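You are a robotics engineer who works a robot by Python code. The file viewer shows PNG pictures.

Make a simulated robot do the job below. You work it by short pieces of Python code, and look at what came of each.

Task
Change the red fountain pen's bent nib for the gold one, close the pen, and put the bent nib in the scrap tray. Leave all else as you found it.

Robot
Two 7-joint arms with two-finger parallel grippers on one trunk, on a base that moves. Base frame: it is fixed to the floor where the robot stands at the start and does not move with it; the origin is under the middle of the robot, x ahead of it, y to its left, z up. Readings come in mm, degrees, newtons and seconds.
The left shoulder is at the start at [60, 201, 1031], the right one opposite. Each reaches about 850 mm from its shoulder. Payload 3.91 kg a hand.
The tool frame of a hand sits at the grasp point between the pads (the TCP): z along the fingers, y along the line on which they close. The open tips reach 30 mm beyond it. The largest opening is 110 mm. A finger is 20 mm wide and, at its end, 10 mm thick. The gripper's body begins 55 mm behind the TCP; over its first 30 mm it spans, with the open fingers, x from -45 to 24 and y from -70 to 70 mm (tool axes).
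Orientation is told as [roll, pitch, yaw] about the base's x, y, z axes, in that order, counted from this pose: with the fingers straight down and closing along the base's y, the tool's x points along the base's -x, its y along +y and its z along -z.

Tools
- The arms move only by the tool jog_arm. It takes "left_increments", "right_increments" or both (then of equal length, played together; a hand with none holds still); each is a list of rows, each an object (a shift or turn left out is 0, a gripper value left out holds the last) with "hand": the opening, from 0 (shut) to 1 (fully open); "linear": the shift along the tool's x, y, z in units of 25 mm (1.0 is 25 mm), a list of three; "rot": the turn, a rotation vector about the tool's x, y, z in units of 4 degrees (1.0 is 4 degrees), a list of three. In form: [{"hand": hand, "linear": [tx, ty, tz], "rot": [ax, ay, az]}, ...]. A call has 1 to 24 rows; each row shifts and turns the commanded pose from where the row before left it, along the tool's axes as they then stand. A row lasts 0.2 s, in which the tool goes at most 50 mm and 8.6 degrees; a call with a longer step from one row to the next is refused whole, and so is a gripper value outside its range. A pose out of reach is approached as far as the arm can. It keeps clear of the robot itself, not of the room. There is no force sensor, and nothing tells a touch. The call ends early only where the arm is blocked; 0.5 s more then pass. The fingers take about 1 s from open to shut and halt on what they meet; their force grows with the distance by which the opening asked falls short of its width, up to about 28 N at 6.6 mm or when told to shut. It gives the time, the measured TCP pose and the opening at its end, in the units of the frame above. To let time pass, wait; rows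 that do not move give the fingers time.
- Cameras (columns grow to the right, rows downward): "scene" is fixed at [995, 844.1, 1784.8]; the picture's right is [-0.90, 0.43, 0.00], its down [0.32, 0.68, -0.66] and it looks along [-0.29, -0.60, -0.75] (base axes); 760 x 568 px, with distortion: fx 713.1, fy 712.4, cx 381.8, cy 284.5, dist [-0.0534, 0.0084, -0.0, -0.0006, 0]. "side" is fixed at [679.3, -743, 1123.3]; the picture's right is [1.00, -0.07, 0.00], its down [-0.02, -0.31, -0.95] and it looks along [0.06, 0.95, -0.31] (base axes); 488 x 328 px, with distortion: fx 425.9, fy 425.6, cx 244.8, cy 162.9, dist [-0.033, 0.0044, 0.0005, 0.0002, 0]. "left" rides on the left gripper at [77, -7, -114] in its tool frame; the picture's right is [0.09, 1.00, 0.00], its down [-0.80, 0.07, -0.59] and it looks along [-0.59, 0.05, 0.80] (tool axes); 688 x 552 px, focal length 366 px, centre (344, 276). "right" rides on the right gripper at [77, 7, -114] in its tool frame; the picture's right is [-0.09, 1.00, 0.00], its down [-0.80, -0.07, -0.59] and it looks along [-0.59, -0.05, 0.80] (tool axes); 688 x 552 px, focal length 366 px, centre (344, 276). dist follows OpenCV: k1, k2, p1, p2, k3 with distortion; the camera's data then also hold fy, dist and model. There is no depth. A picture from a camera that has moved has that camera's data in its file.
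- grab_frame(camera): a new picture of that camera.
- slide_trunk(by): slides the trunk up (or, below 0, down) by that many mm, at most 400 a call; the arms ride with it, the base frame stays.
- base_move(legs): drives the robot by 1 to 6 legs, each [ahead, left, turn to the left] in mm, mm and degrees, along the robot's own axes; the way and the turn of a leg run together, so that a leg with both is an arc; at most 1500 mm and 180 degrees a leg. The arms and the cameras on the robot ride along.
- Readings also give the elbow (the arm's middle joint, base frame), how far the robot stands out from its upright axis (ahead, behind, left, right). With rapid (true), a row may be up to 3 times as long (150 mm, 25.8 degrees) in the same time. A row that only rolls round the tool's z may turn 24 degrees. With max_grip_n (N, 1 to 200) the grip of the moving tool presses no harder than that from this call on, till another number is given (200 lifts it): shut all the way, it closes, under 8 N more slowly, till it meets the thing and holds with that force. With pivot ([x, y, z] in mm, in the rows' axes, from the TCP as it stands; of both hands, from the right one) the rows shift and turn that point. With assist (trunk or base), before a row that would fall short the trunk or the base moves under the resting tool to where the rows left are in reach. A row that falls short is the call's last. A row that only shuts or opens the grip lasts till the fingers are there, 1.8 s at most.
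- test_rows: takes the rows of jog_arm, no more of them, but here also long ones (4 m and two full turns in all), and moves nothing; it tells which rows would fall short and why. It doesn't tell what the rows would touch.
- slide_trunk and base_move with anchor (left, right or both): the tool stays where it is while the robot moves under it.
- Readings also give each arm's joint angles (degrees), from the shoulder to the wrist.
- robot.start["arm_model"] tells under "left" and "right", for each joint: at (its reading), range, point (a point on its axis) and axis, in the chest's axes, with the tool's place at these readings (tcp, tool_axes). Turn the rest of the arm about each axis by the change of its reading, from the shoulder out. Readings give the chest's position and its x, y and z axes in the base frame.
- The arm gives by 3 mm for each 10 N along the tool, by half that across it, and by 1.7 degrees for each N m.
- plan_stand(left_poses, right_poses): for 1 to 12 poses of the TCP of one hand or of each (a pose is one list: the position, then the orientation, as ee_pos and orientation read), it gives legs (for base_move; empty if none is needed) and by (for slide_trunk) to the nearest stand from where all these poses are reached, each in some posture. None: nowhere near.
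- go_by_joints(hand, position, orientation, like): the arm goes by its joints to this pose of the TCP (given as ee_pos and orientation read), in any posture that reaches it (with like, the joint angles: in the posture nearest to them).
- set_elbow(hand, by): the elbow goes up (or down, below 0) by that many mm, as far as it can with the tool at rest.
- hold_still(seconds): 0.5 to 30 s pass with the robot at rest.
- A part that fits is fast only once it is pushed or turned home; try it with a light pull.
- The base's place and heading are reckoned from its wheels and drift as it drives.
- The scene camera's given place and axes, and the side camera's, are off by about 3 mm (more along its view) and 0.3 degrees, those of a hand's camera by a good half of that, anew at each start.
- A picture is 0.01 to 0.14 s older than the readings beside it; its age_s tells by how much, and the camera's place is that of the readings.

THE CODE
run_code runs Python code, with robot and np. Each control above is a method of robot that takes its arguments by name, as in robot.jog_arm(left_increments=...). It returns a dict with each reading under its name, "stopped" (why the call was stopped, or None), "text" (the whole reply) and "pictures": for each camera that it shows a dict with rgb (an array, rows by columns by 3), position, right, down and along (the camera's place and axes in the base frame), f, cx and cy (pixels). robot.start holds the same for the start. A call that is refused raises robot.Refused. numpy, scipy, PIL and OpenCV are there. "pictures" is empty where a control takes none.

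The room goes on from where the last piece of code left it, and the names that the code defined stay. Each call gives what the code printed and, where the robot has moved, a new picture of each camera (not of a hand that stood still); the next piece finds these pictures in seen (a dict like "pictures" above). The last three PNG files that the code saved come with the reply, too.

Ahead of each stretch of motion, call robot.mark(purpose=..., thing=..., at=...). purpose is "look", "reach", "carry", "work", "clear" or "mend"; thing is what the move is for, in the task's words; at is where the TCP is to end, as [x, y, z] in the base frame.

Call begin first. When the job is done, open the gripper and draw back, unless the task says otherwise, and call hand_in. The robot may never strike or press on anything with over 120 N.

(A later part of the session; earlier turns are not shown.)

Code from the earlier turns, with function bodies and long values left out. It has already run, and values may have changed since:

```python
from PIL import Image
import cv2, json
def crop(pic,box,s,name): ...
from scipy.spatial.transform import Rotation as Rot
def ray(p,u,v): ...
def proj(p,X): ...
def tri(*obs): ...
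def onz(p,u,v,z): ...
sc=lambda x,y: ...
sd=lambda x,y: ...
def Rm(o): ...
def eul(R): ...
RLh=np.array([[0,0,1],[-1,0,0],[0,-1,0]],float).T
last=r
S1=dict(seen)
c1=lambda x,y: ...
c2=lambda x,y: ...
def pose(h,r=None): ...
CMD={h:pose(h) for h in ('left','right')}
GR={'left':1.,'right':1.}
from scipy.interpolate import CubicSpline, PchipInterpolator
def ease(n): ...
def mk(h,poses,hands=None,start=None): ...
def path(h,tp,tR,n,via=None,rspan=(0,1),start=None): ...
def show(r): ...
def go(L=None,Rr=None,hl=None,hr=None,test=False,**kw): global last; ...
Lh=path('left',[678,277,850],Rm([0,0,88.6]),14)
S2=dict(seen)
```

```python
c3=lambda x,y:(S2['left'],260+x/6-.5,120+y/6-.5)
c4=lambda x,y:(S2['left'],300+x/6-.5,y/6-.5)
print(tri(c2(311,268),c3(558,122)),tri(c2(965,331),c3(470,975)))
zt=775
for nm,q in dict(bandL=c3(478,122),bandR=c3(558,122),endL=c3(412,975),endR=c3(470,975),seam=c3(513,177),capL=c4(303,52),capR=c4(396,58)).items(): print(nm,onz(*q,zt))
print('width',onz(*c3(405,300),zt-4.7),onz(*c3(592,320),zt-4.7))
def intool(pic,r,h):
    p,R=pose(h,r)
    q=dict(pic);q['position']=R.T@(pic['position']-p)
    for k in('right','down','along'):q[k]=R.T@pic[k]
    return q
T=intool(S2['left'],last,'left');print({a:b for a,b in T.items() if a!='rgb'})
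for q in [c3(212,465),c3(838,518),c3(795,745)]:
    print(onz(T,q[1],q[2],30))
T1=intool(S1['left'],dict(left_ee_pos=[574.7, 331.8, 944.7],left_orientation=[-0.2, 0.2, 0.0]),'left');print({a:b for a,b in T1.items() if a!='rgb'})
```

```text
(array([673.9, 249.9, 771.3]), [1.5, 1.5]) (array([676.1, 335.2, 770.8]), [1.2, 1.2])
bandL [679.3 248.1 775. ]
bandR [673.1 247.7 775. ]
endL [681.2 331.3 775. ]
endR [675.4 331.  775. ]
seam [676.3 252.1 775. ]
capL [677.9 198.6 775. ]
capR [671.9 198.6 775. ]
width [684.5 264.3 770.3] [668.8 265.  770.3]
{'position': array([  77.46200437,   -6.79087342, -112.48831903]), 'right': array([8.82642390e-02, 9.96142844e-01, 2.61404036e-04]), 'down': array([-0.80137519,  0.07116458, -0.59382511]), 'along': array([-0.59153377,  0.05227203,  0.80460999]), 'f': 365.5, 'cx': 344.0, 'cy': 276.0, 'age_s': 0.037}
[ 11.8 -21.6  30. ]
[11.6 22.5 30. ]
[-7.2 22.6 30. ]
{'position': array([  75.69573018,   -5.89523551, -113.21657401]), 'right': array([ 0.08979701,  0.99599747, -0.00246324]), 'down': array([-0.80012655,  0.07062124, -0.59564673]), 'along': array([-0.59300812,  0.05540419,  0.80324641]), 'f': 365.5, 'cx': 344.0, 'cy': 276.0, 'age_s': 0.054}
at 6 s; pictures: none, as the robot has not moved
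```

```python
print(tri((S1['right'],608+46-.5,70+40-.5),c4(396,58)),tri((S1['right'],608+41-.5,70+51-.5),c4(303,52)))
robot.mark(purpose='reach',thing='red fountain pen',at=[677,276,789])
r=go(L=path('left',[677.3,276.5,789],Rm([0,0,88.6]),6),hl=.27)
S3=dict(seen)
crop(r['pictures']['left'],(260,120,440,310),6,'b.png')
```

```text
(array([673.4, 198. , 777.3]), [1.5, 1.5]) (array([679.6, 198. , 776.8]), [1.8, 1.8])
t 8.1 stopped None
left [679.  275.9 790.6] [0.1, -0.4, 88.6] w 30.0 err [ 1.7 -0.6  1.6] [0.4  0.09 0.  ] q [-8.4, 43.7, -19.3, 108.5, -15.1, 28.1, 96.2]
right [684.1   6.8 904.7] [-0.1, 0.1, -0.1] w 109.8 err [-0.4 -0.2  0.2] [0. 0. 0.] q [-23.1, 41.2, 3.8, 98.4, -26.1, 52.6, 44.4]
Traceback (most recent call last):
  File "code10", line 6, in <module>
    crop(r['pictures']['left'],(260,120,440,310),6,'b.png')
         ~~~~~~~~~~~~~^^^^^^^^
KeyError: 'left'
at 8 s; pictures: scene, left, side
```

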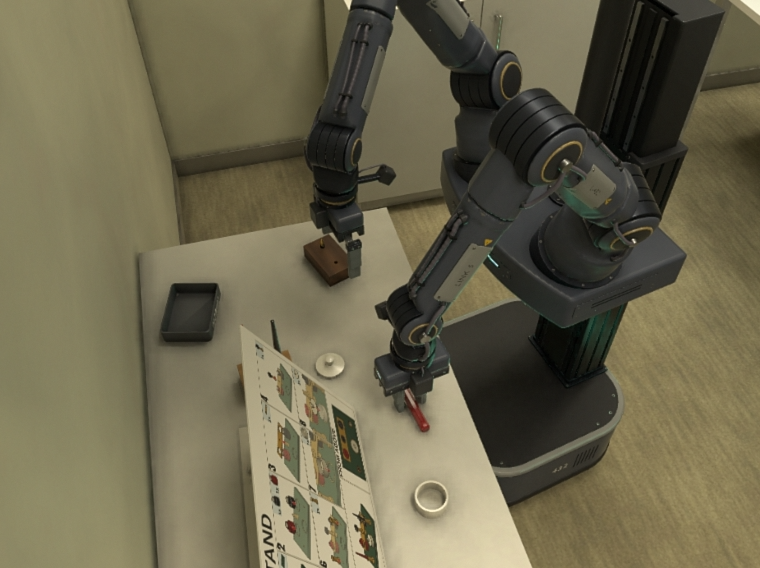

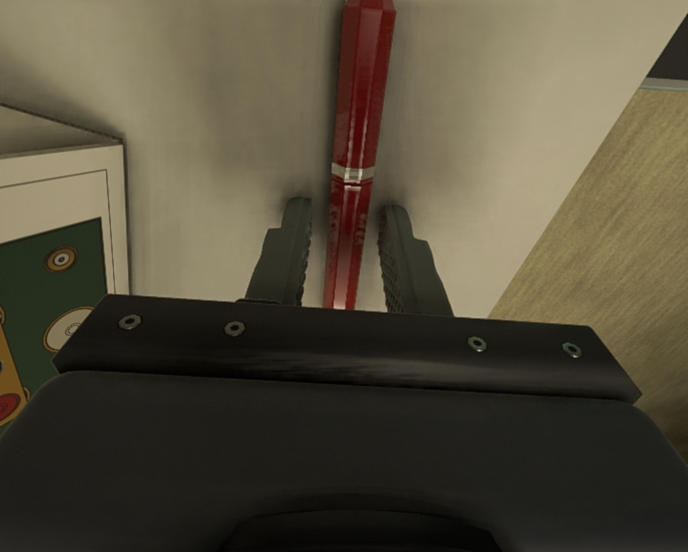

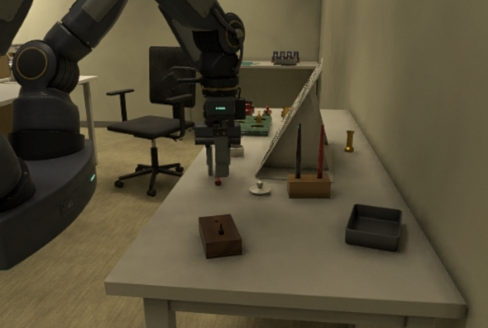

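```python
S3=dict(seen)
crop(S3['left'],(260,140,440,310),6,'b.png')
print({a:b for a,b in S3['left'].items() if a!='rgb'})
def nomcam(h):
    s=1 if h=='left' else -1
    rt=np.array([.0885*s,.9961,0]);al=np.array([-.5918,.0526*s,.8044]);rt/=np.linalg.norm(rt);al-=rt*(al@rt);al/=np.linalg.norm(al)
    return dict(position=np.array([77,-6.8*s,-113.6]),right=rt,along=al,down=np.cross(al,rt),f=365.5,cx=344.,cy=276.)
TC={h:nomcam(h) for h in('left','right')}
print(TC)
print({a:b for a,b in intool(S3['left'],last,'left').items() if a!='rgb'})
```

```text
{'position': array([682. , 199. , 904.1]), 'right': array([-0.998 , -0.0631,  0.001 ]), 'down': array([-0.0501,  0.8003,  0.5975]), 'along': array([-0.0386,  0.5962, -0.8019]), 'f': 365.5, 'cx': 344.0, 'cy': 276.0, 'age_s': 0.052}
{'left': {'position': array([  77. ,   -6.8, -113.6]), 'right': array([0.0884979 , 0.99607636, 0.        ]), 'along': array([-0.59178603,  0.05257812,  0.80437854]), 'down': array([-0.80122245,  0.07118581, -0.59411713]), 'f': 365.5, 'cx': 344.0, 'cy': 276.0}, 'right': {'position': array([  77. ,    6.8, -113.6]), 'right': array([-0.0884979 ,  0.99607636,  0.        ]), 'along': array([-0.59178603, -0.05257812,  0.80437854]), 'down': array([-0.80122245, -0.07118581, -0.59411713]), 'f': 365.5, 'cx': 344.0, 'cy': 276.0}}
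{'position': array([  76.00950333,   -4.67890578, -114.04176096]), 'right': array([8.74553651e-02, 9.96161710e-01, 1.28041568e-04]), 'down': array([-0.80298889,  0.07067109, -0.59178611]), 'along': array([-0.58946617,  0.05174807,  0.8061264 ]), 'f': 365.5, 'cx': 344.0, 'cy': 276.0, 'age_s': 0.052}
at 8 s; pictures: b.png
```

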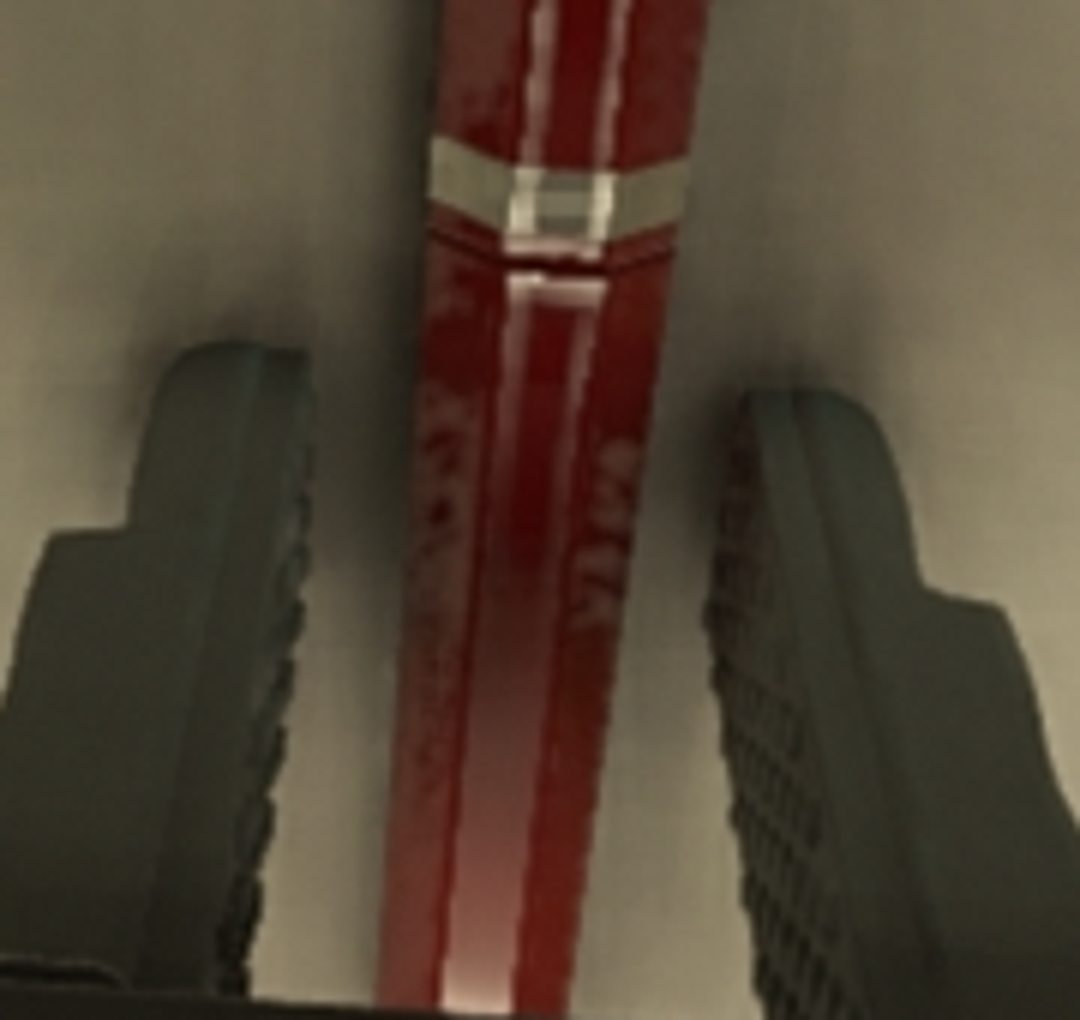

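```python
c5=lambda x,y:(S3['left'],260+x/6-.5,140+y/6-.5)
def shifted(c,d):
    q=dict(c);q['position']=c['position']+np.array(d);return q
A=shifted(TC['left'],[0.5,1.8,-46]);B=TC['left']
for a,b in [(c3(518,122),c5(561,205)),(c3(513,177),c5(556,267)),(c3(415,97),c5(432,167)),(c3(620,112),c5(688,187))]:
    print(tri((A,a[1],a[2]),(B,b[1],b[2])),tri(a,b))
for q in [c5(306,352),c5(745,392)]: print(onz(B,q[1],q[2],30))
```

```text
(array([25.5,  0.9, 22.9]), [0.4, 0.4]) (array([676.1, 245.9, 781.7]), [0.3, 0.3])
(array([20.4,  1. , 25. ]), [0.5, 0.5]) (array([676. , 250.7, 779.3]), [0.4, 0.4])
(array([24.7, -7.6, 30.2]), [0.4, 0.4]) (array([683.8, 246.1, 776.3]), [0.4, 0.4])
(array([26.2,  9.2, 26.2]), [0.4, 0.4]) (array([668.4, 245.6, 778.4]), [0.2, 0.2])
[ 10.8 -15.1  30. ]
[10.5 16.1 30. ]
at 8 s; pictures: none, as the robot has not moved
```

```python
def avg(cam,n=6):
    ps=[robot.grab_frame(camera=cam)['pictures'][cam] for _ in range(n)]
    q=dict(ps[-1]);q['rgb']=np.mean([p['rgb'].astype(float) for p in ps],0).round().astype(np.uint8)
    q['poss']=np.array([p['position'] for p in ps]);return q
def gcrop(pic,box,s,name,gam=1.,pts=None):
    a=pic['rgb'][box[1]:box[3],box[0]:box[2]].astype(float)/255
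    a=(a**gam*255).astype(np.uint8)
    a=cv2.resize(a,None,fx=s,fy=s,interpolation=cv2.INTER_CUBIC)
    if pts is not None:
        for u,v in np.atleast_2d(pts):
            cv2.circle(a,(int(round((u+.5-box[0])*s)),int(round((v+.5-box[1])*s))),2,(0,255,255),-1)
    Image.fromarray(a).save(name)
sdp=avg('side'); print(sdp['poss'][:2])
pts=[[677.3+sx*w,266.5,759] for sx in(-1,1) for w in (15,25)]
pen=[[675+8.2*np.cos(t),196,768+8.2*np.sin(t)] for t in np.arange(8)*np.pi/4+np.pi/8]
gcrop(sdp,(198,160,240,196),24,'a.png',.8,proj(sdp,pts+pen))
print(tri((S2['left'],163,117),(S3['left'],124,142)), tri((S2['left'],163,117),(S1['right'],657,228)))
print(tri((S2['left'],113,209),(S3['left'],62,259)))
```

```text
[[ 679.3 -743.  1123.3]
 [ 679.3 -743.  1123.3]]
(array([769.4, 249.9, 750.6]), [0.4, 0.4]) (array([766.3, 245.8, 763.6]), [2.4, 2.4])
(array([788.8, 286.6, 783.7]), [0.6, 0.6])
at 8 s; pictures: a.png
```

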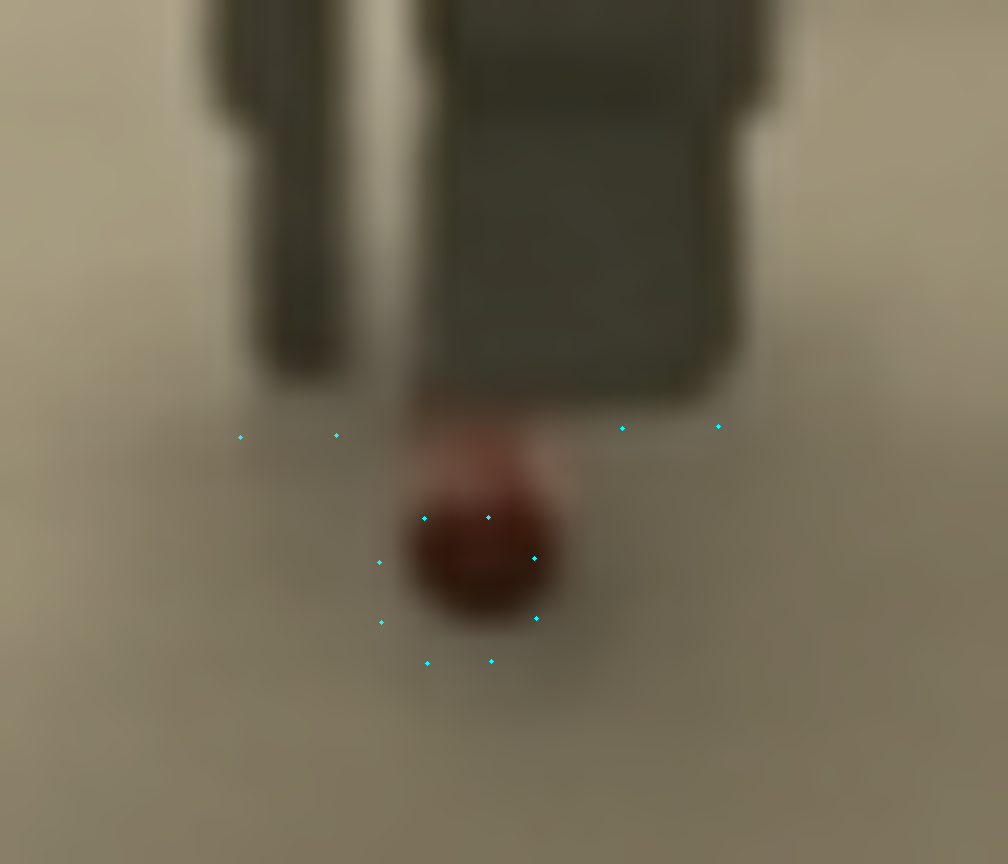

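```python
robot.mark(purpose='reach',thing='red fountain pen',at=[677,276,789])
r=go(L=[CMD['left']],hl=[0.0])
PENPOSE=CMD['left']
W=np.array([660.,90.])
Lw=np.array([W[0],W[1]+24,880.])
Lp=path('left',Lw,RLh,17,via=[[677,272,830],[668,200,875]],rspan=(0.12,1))
Rp=path('right',[W[0],W[1],1020],Rm([0,0,0]),17,via=[[675,20,985]])
go(L=Lp,Rr=Rp,hr=.4,test=True)
```

```text
t 8.9 stopped None
left [677.5 275.9 789.6] [0.2, -0.3, 88.6] w 15.2 err [ 0.2 -0.6  0.6] [0.3  0.19 0.  ] q [-8.4, 43.8, -19.3, 108.6, -15.0, 28.1, 96.2]
right [684.1   6.9 904.7] [-0.1, 0.1, -0.1] w 109.8 err [-0.4 -0.1  0.2] [0. 0. 0.] q [-23.1, 41.2, 3.8, 98.4, -26.1, 52.6, 44.4]
left_increments max step 18.2 7.5
right_increments max step 11.4 0.0
every row is in reach
at 9 s; pictures: scene, left, side
```

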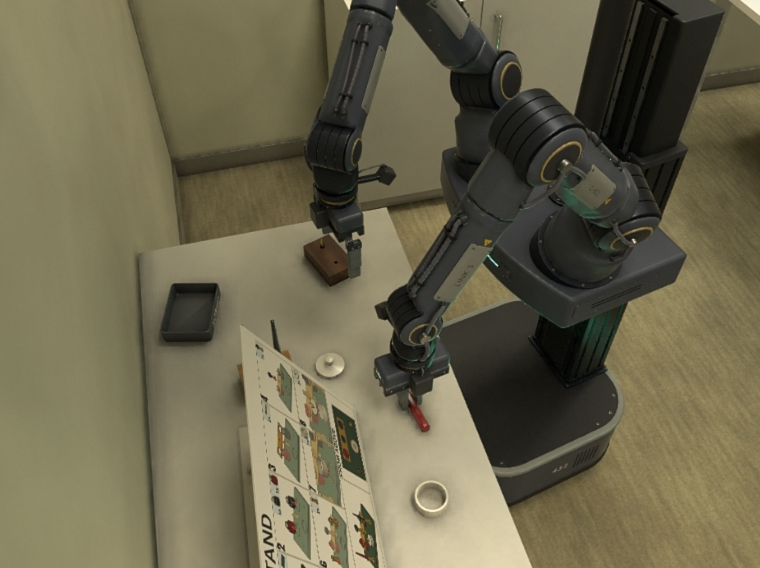

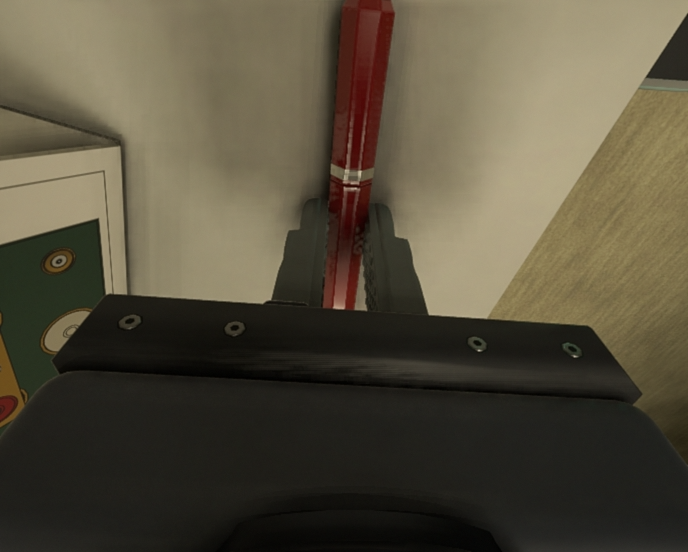

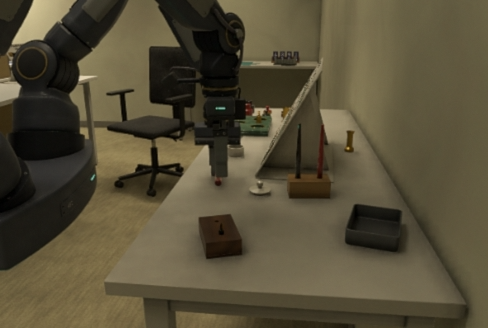

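```python
S4=dict(seen)
zr=[(p+R@np.array([-66,0,32]))[2] for p,R in Lp]; print(np.round(zr))
d=[min(np.linalg.norm((p+R@np.array([80,0,24]))-(q+Q@np.array([0,y,30]))) for y in(-30,0,30,60)) for (p,R),(q,Q) in zip(Lp,Rp)];print(np.round(d))
assert min(zr)>757 and min(d)>20
robot.mark(purpose='carry',thing='red fountain pen',at=list(Lw))
r=go(L=Lp,Rr=Rp,hr=.4)
```

```text
[765. 776. 785. 789. 792. 796. 800. 803. 804. 804. 804. 805. 806. 808.
 810. 812. 814.]
[169. 167. 163. 154. 143. 128. 110.  91.  74.  59.  47.  38.  36.  33.
  32.  32.  30.]
t 13.4 stopped None
left [660.8 115.7 881. ] [1.8, 89.9, 92.2] w 15.2 err [0.8 1.7 1. ] [0.1 0.  0.4] q [45.1, 64.1, 33.5, 105.0, 41.3, 55.5, 33.7]
right [ 658.4   88.  1020. ] [0.2, -0.2, 0.0] w 43.8 err [-1.6 -2.   0. ] [ 0.2 -0.2  0. ] q [-34.8, 37.5, 8.0, 85.9, -20.7, 71.6, 50.9]
at 13 s; pictures: scene, right, left, side
```

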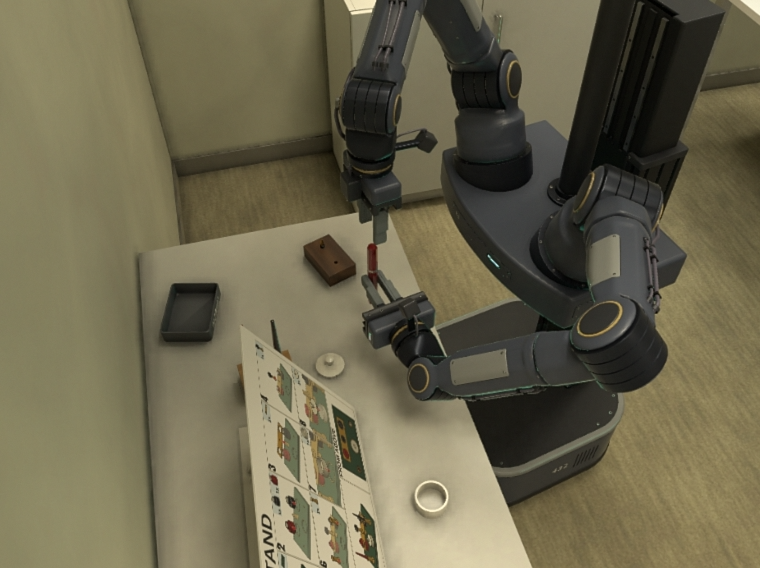

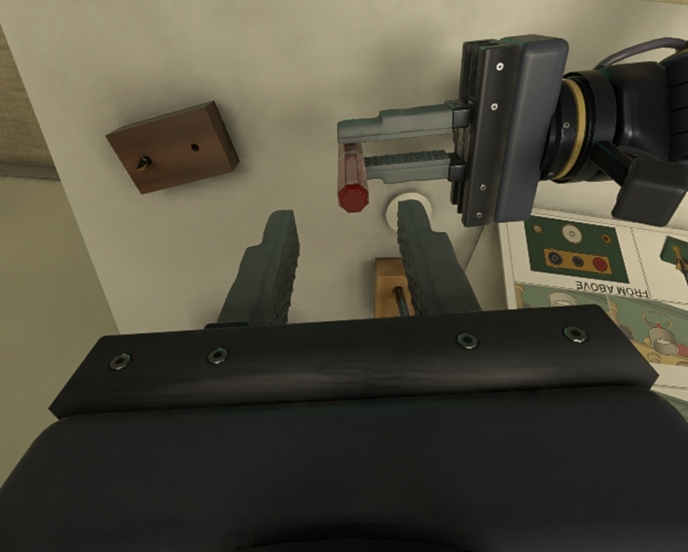

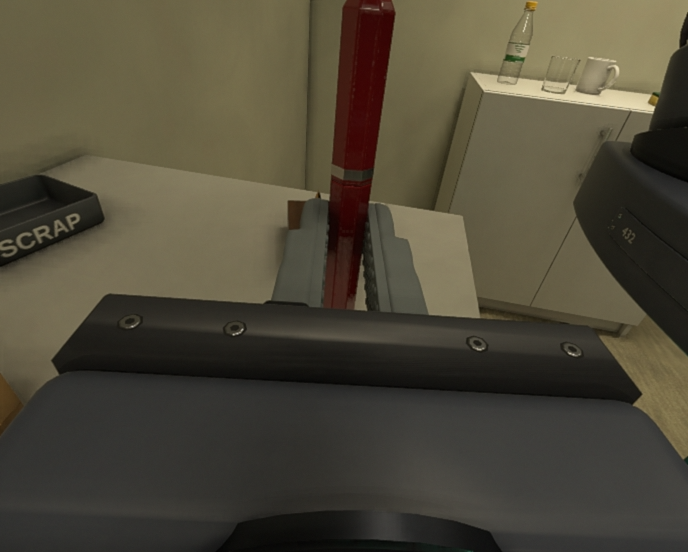

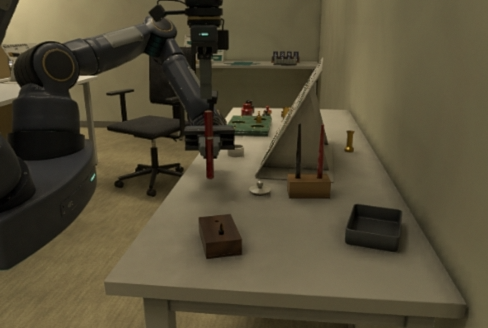

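```python
S5=dict(seen);R5=last
gcrop(S5['right'],(260,100,440,280),6,'a.png',.8)
gcrop(S5['left'],(300,0,420,240),5,'b.png',.7)
gcrop(S5['side'],(185,85,235,185),10,'c.png',.7)
for h in('left','right'):print({a:b for a,b in S5[h].items() if a!='rgb'})
```

```text
{'position': array([666. , 230. , 956.4]), 'right': array([-0.996 , -0.0075,  0.0889]), 'down': array([-0.076 ,  0.5949, -0.8003]), 'along': array([-0.0469, -0.8038, -0.593 ]), 'f': 365.5, 'cx': 344.0, 'cy': 276.0, 'age_s': 0.048}
{'position': array([ 582.1,   95.9, 1133.9]), 'right': array([0.0887, 0.996 , 0.0034]), 'down': array([ 0.8005, -0.0733,  0.5948]), 'along': array([ 0.5927, -0.05  , -0.8039]), 'f': 365.5, 'cx': 344.0, 'cy': 276.0, 'age_s': 0.038}
at 13 s; pictures: a.png, b.png, c.png
```

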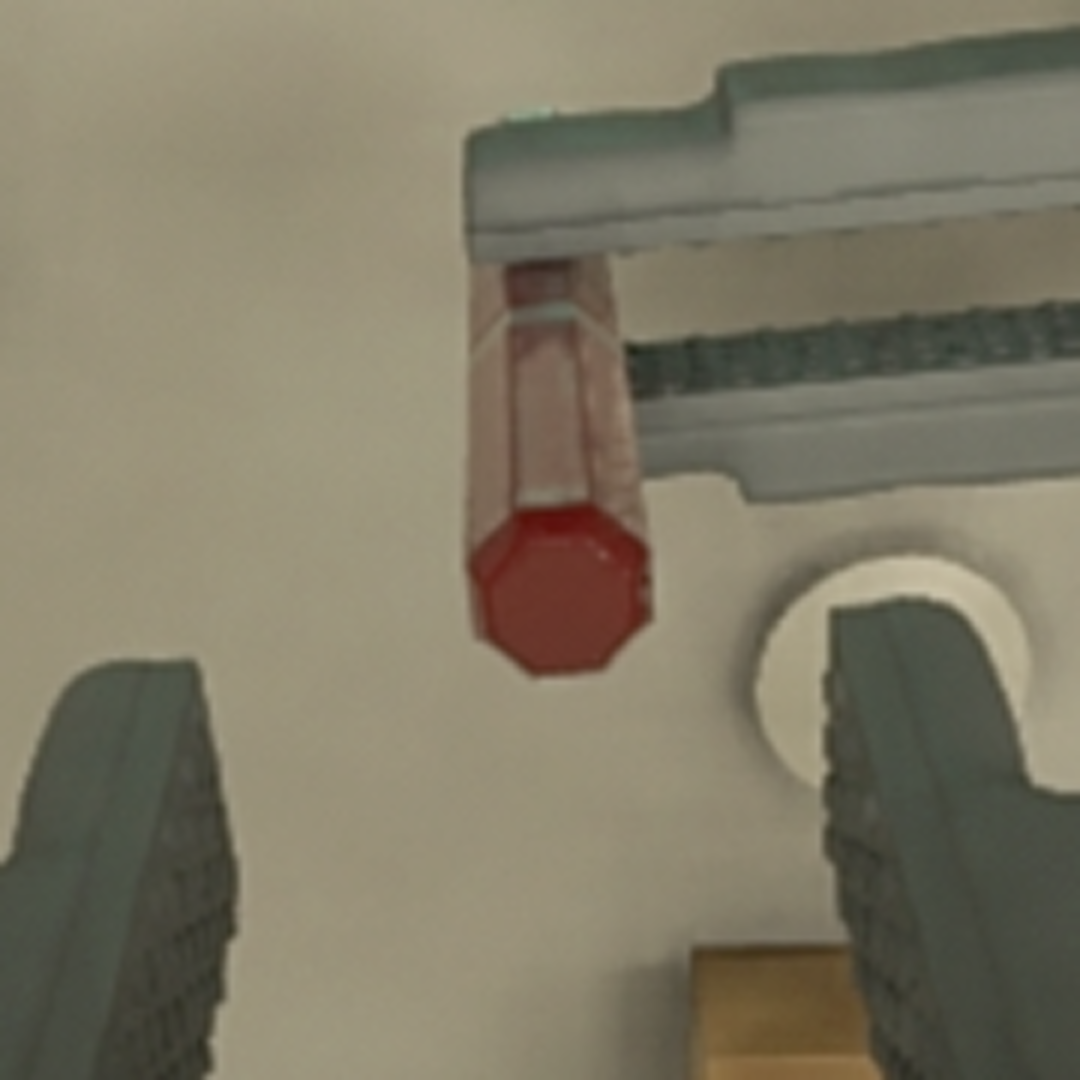

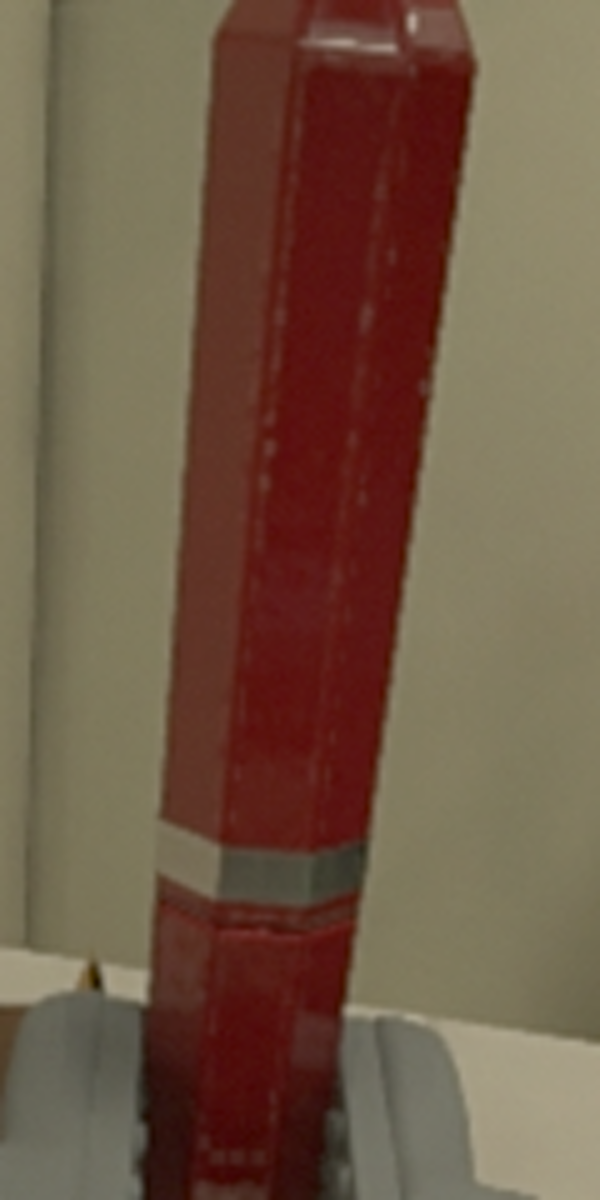

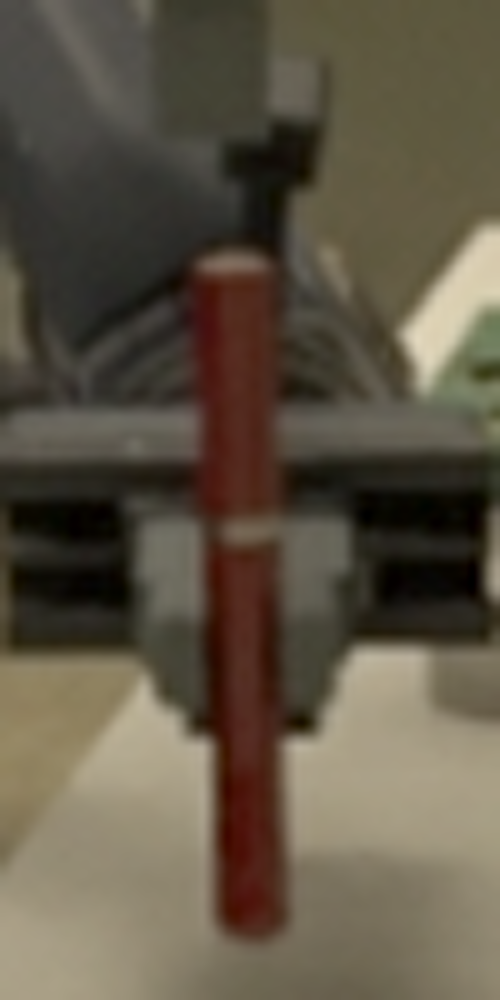

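```python
def cp(box,s): return lambda x,y:(box[0]+x/s-.5,box[1]+y/s-.5)
f=cp((260,100),6);B=TC['right']
for q in [(195,660),(833,608),(238,880),(826,835)]: print('tip',onz(B,*f(*q),30))
for z in (56,58,60): print('top',onz(B,*f(565,602),z))
print('band front',[onz(B,*f(543,313),z) for z in(110,112,114)], onz(B,*f(508,315),112),onz(B,*f(577,311),112))
print('left finger corner',onz(B,*f(470,263),129),onz(B,*f(1078,205),129))
def worldcam(h,p,R):
    c=TC[h];q=dict(c);q['position']=p+R@c['position']
    for k in('right','down','along'):q[k]=R@c[k]
    return q
g=cp((300,0),5)
for nm,a,b in [('band corner',f(577,311),g(313,878)),('cap top shoulder',f(593,503),g(403,52))]:
    pass
def onplane(p,u,v,ax,val):
    o,d=ray(p,u,v);return (o+d*(val-o[ax])/d[ax]).round(1)
A=TC['left']
for nm,q in dict(shL=(300,43),shR=(402,52),bandL=(219,870),bandR=(311,878),seam=(260,925)).items(): print(nm,onz(A,*g(*q),15))
for nm,q in dict(shL=(215,37),shR=(476,62),bandL=(159,845),bandR=(366,865)).items(): print('sil',nm,onz(A,*g(*q),19.7))
print('block',tri((S5['right'],195,147),c1(705,408)))
gcrop(S5['right'],(95,90,250,205),7,'a.png',.7)
```

```text
tip [  8.8 -21.7  30. ]
tip [ 8.8 23.9 30. ]
tip [ -9.8 -21.6  30. ]
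tip [-9.8 23.3 30. ]
top [-1.1  4.7 56. ]
top [-2.   4.7 58. ]
top [-2.9  4.7 60. ]
band front [array([  5.8,   4.1, 110. ]), array([  5.1,   4.1, 112. ]), array([  4.5,   4.1, 114. ])] [  5.2   0.5 112. ] [  5.    7.6 112. ]
left finger corner [  5.8  -3.6 129. ] [  6.1  61.7 129. ]
shL [76.9 -2.4 15. ]
shR [77.   3.4 15. ]
bandL [28.4 -2.7 15. ]
bandR [28.4  4.  15. ]
seam [24.5  0.6 15. ]
sil shL [76.8 -7.2 19.7]
sil shR [76.9  8.3 19.7]
sil bandL [28.1 -7.2 19.7]
sil bandR [27.9  8.4 19.7]
block (array([676.5, -52.9, 782.5]), [0.4, 0.4])
at 13 s; pictures: a.png
```

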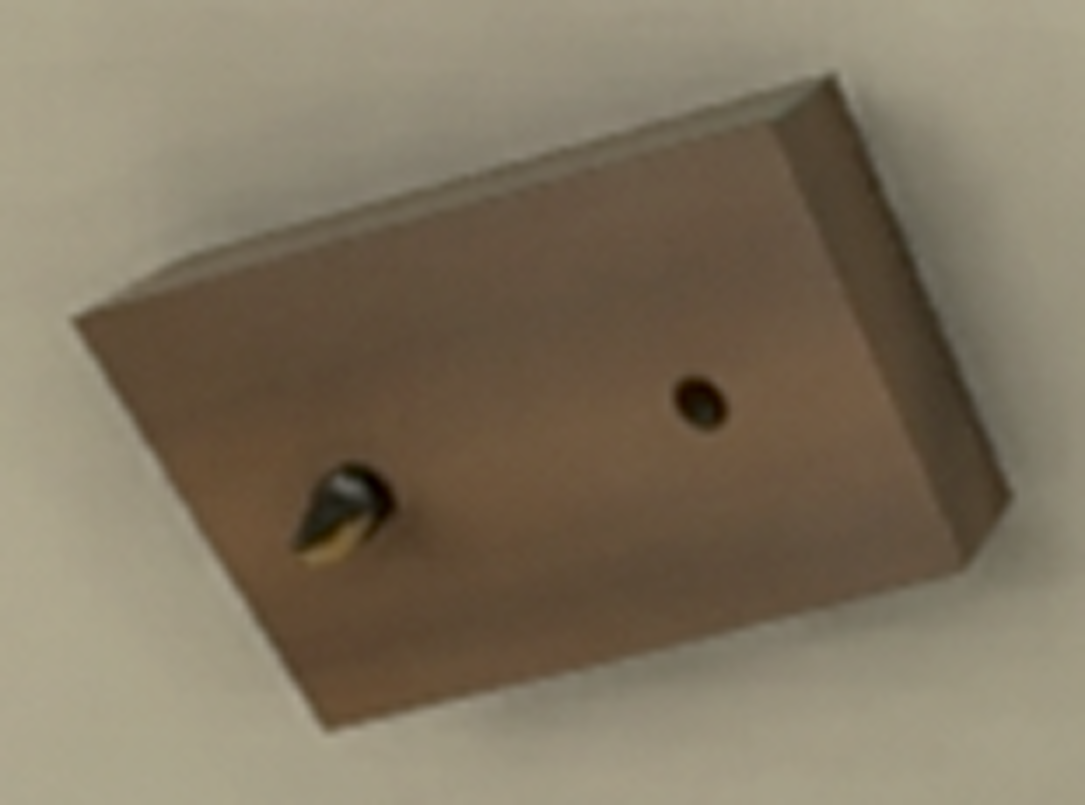

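```python
robot.mark(purpose='reach',thing='pen cap',at=[661.7,93.5,957])
r=go(Rr=path('right',[661.7,93.5,957],None,7,via=[[661.5,93,995]]),hr=.27)
def both(nr='a.png',nl='b.png',gr=.75,gl=.65,br=(270,130,430,300),bl=(285,0,435,230),sr=6,sl=5):
    o={h:avg(h,4) for h in('left','right')}
    gcrop(o['right'],br,sr,nr,gr);gcrop(o['left'],bl,sl,nl,gl)
    return o
S6=both()
```

```text
t 15.8 stopped None
left [660.8 115.8 881. ] [6.8, 89.8, 97.2] w 15.2 err [0.8 1.8 1. ] [0.2  0.02 0.4 ] q [45.1, 64.1, 33.5, 105.0, 41.3, 55.5, 33.7]
right [659.9  91.6 958.7] [0.1, -0.1, 0.1] w 29.6 err [-1.8 -1.9  1.7] [ 0.1 -0.1  0.1] q [-33.9, 42.3, 6.4, 90.5, -22.5, 62.3, 52.1]
at 16 s; pictures: scene, right, left, side, a.png, b.png
```

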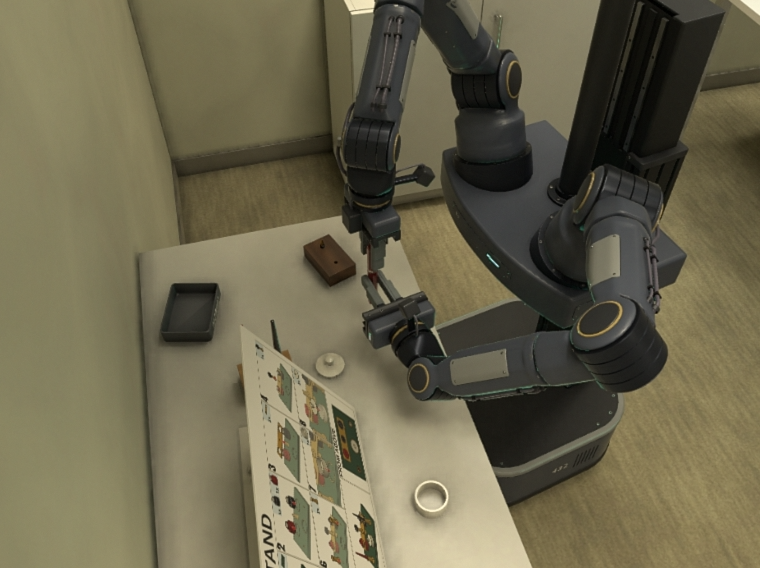

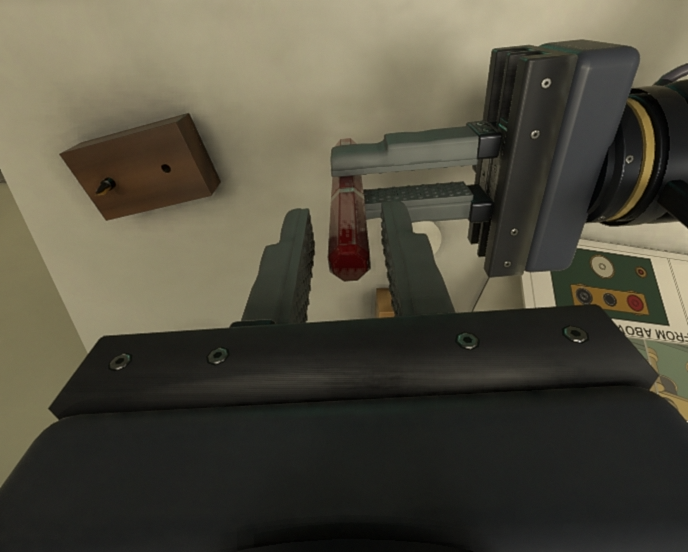

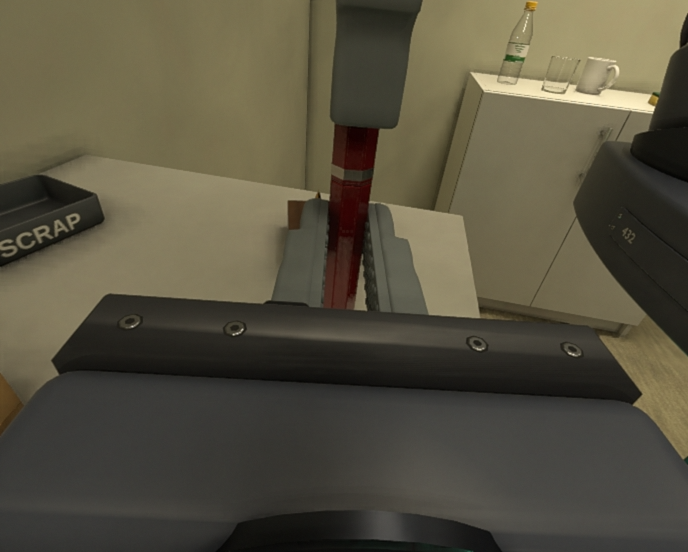

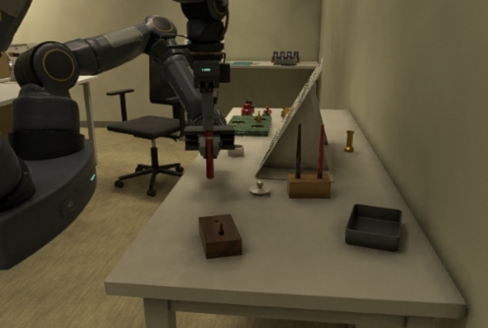

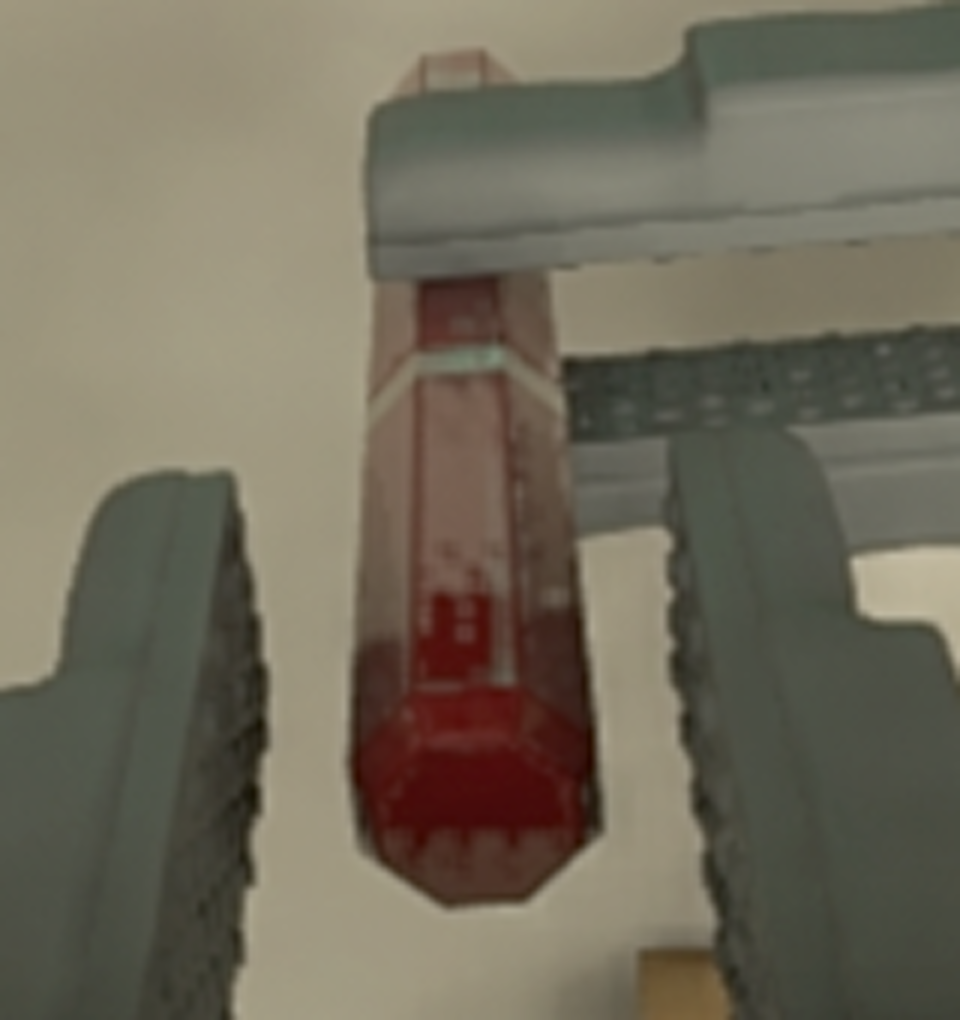

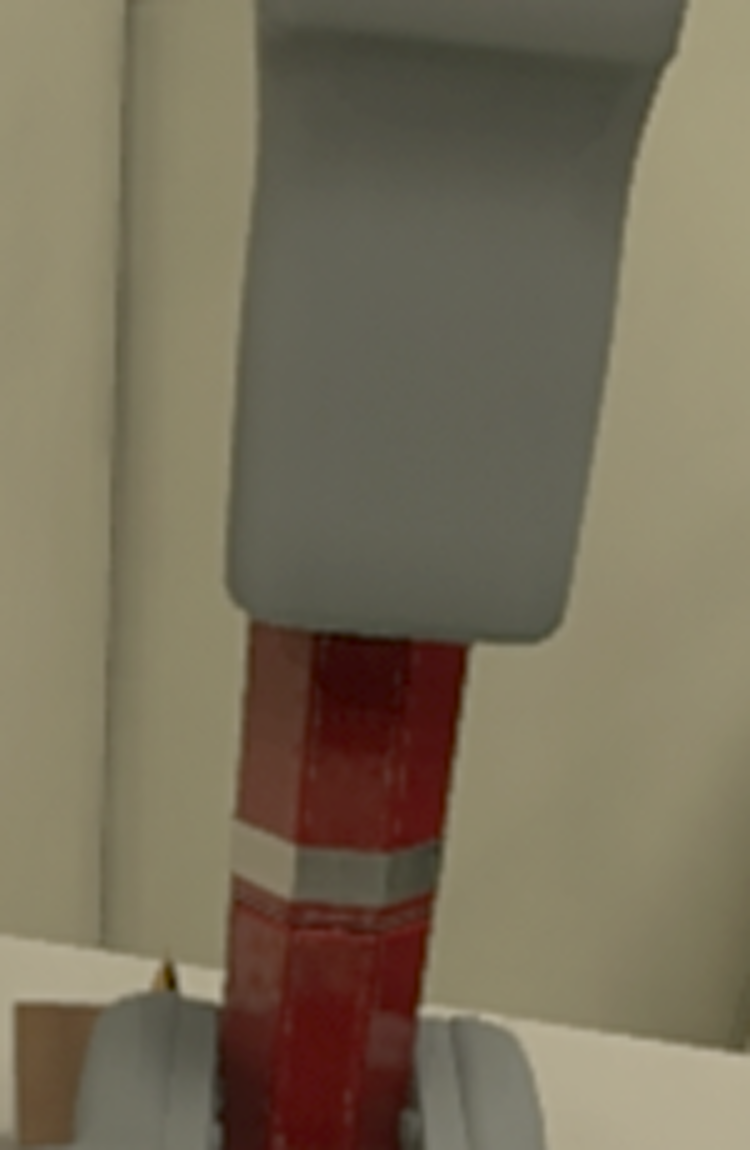

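```python
f=cp((270,130),6);g=cp((285,0),5);A=TC['left'];B=TC['right']
for q in [(233,474),(668,434),(268,690),(672,680)]: print('tip',onz(B,*f(*q),30))
print('band sil',onz(B,*f(367,415),50),onz(B,*f(566,405),50),'front',onz(B,*f(419,366),50),onz(B,*f(503,356),50))
print('shoulder',onz(B,*f(412,688),1),onz(B,*f(518,684),1),'sil',onz(B,*f(351,765),1),onz(B,*f(596,750),1))
print('bottom',onz(B,*f(421,58),140),onz(B,*f(483,50),140))
print('finger in left cam',[onz(A,*g(*q),2) for q in[(227,575),(567,605),(255,200),(628,200)]],onz(A,*g(400,637),5))
```

```text
tip [  8.6 -14.7  30. ]
tip [ 9.  16.5 30. ]
tip [ -9.5 -14.6  30. ]
tip [-11.4  16.2  30. ]
band sil [ 3.3 -6.2 50. ] [ 2.7  9.8 50. ] front [ 7.1 -1.6 50. ] [ 7.3  5.  50. ]
shoulder [ 7.3 -1.5  1. ] [7.  4.9 1. ] sil [ 2.1 -5.9  1. ] [1.8 9.4 1. ]
bottom [  5.2  -2.5 140. ] [  5.4   4.5 140. ]
finger in left cam [array([50.9, -8.7,  2. ]), array([51. , 11.7,  2. ]), array([69.7, -8.4,  2. ]), array([71.4, 11.4,  2. ])] [47.5  2.2  5. ]
at 16 s; pictures: none, as the robot has not moved
```

```python
p,R=CMD['right'];q=p+np.array([1.0,0.9,0])
r=go(Rr=[(q,R),(q,R)],hr=[.25,0.])
CAPGRIP=CMD['right']
S7=both()
robot.mark(purpose='work',thing='pen cap',at=list(q+[0,0,8]))
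r=go(Rr=path('right',q+[0,0,8],None,4))
S8=both('c.png','d.png')
```

```text
t 16.6 stopped None
left [660.9 116.1 881. ] [35.3, 89.9, 125.7] w 15.2 err [0.9 2.1 1. ] [0.08 0.06 0.4 ] q [45.1, 64.1, 33.5, 105.0, 41.3, 55.6, 33.7]
right [661.8  92.7 957.5] [0.0, 0.0, 0.1] w 15.9 err [-0.9 -1.7  0.5] [0.  0.  0.1] q [-33.9, 42.8, 6.4, 90.0, -22.5, 62.5, 52.1]
t 17.6 stopped None
left [660.9 115.4 880.5] [153.6, 90.0, -116.0] w 15.2 err [0.9 1.4 0.5] [-0.   0.   0.4] q [45.1, 64.3, 33.5, 105.0, 41.3, 55.5, 33.6]
right [660.5  93.2 964.7] [0.0, 0.0, 0.1] w 15.8 err [-2.2 -1.2 -0.3] [0.  0.  0.1] q [-34.1, 42.2, 6.5, 89.4, -22.2, 63.7, 51.9]
at 18 s; pictures: scene, right, left, side, b.png, c.png, d.png
```

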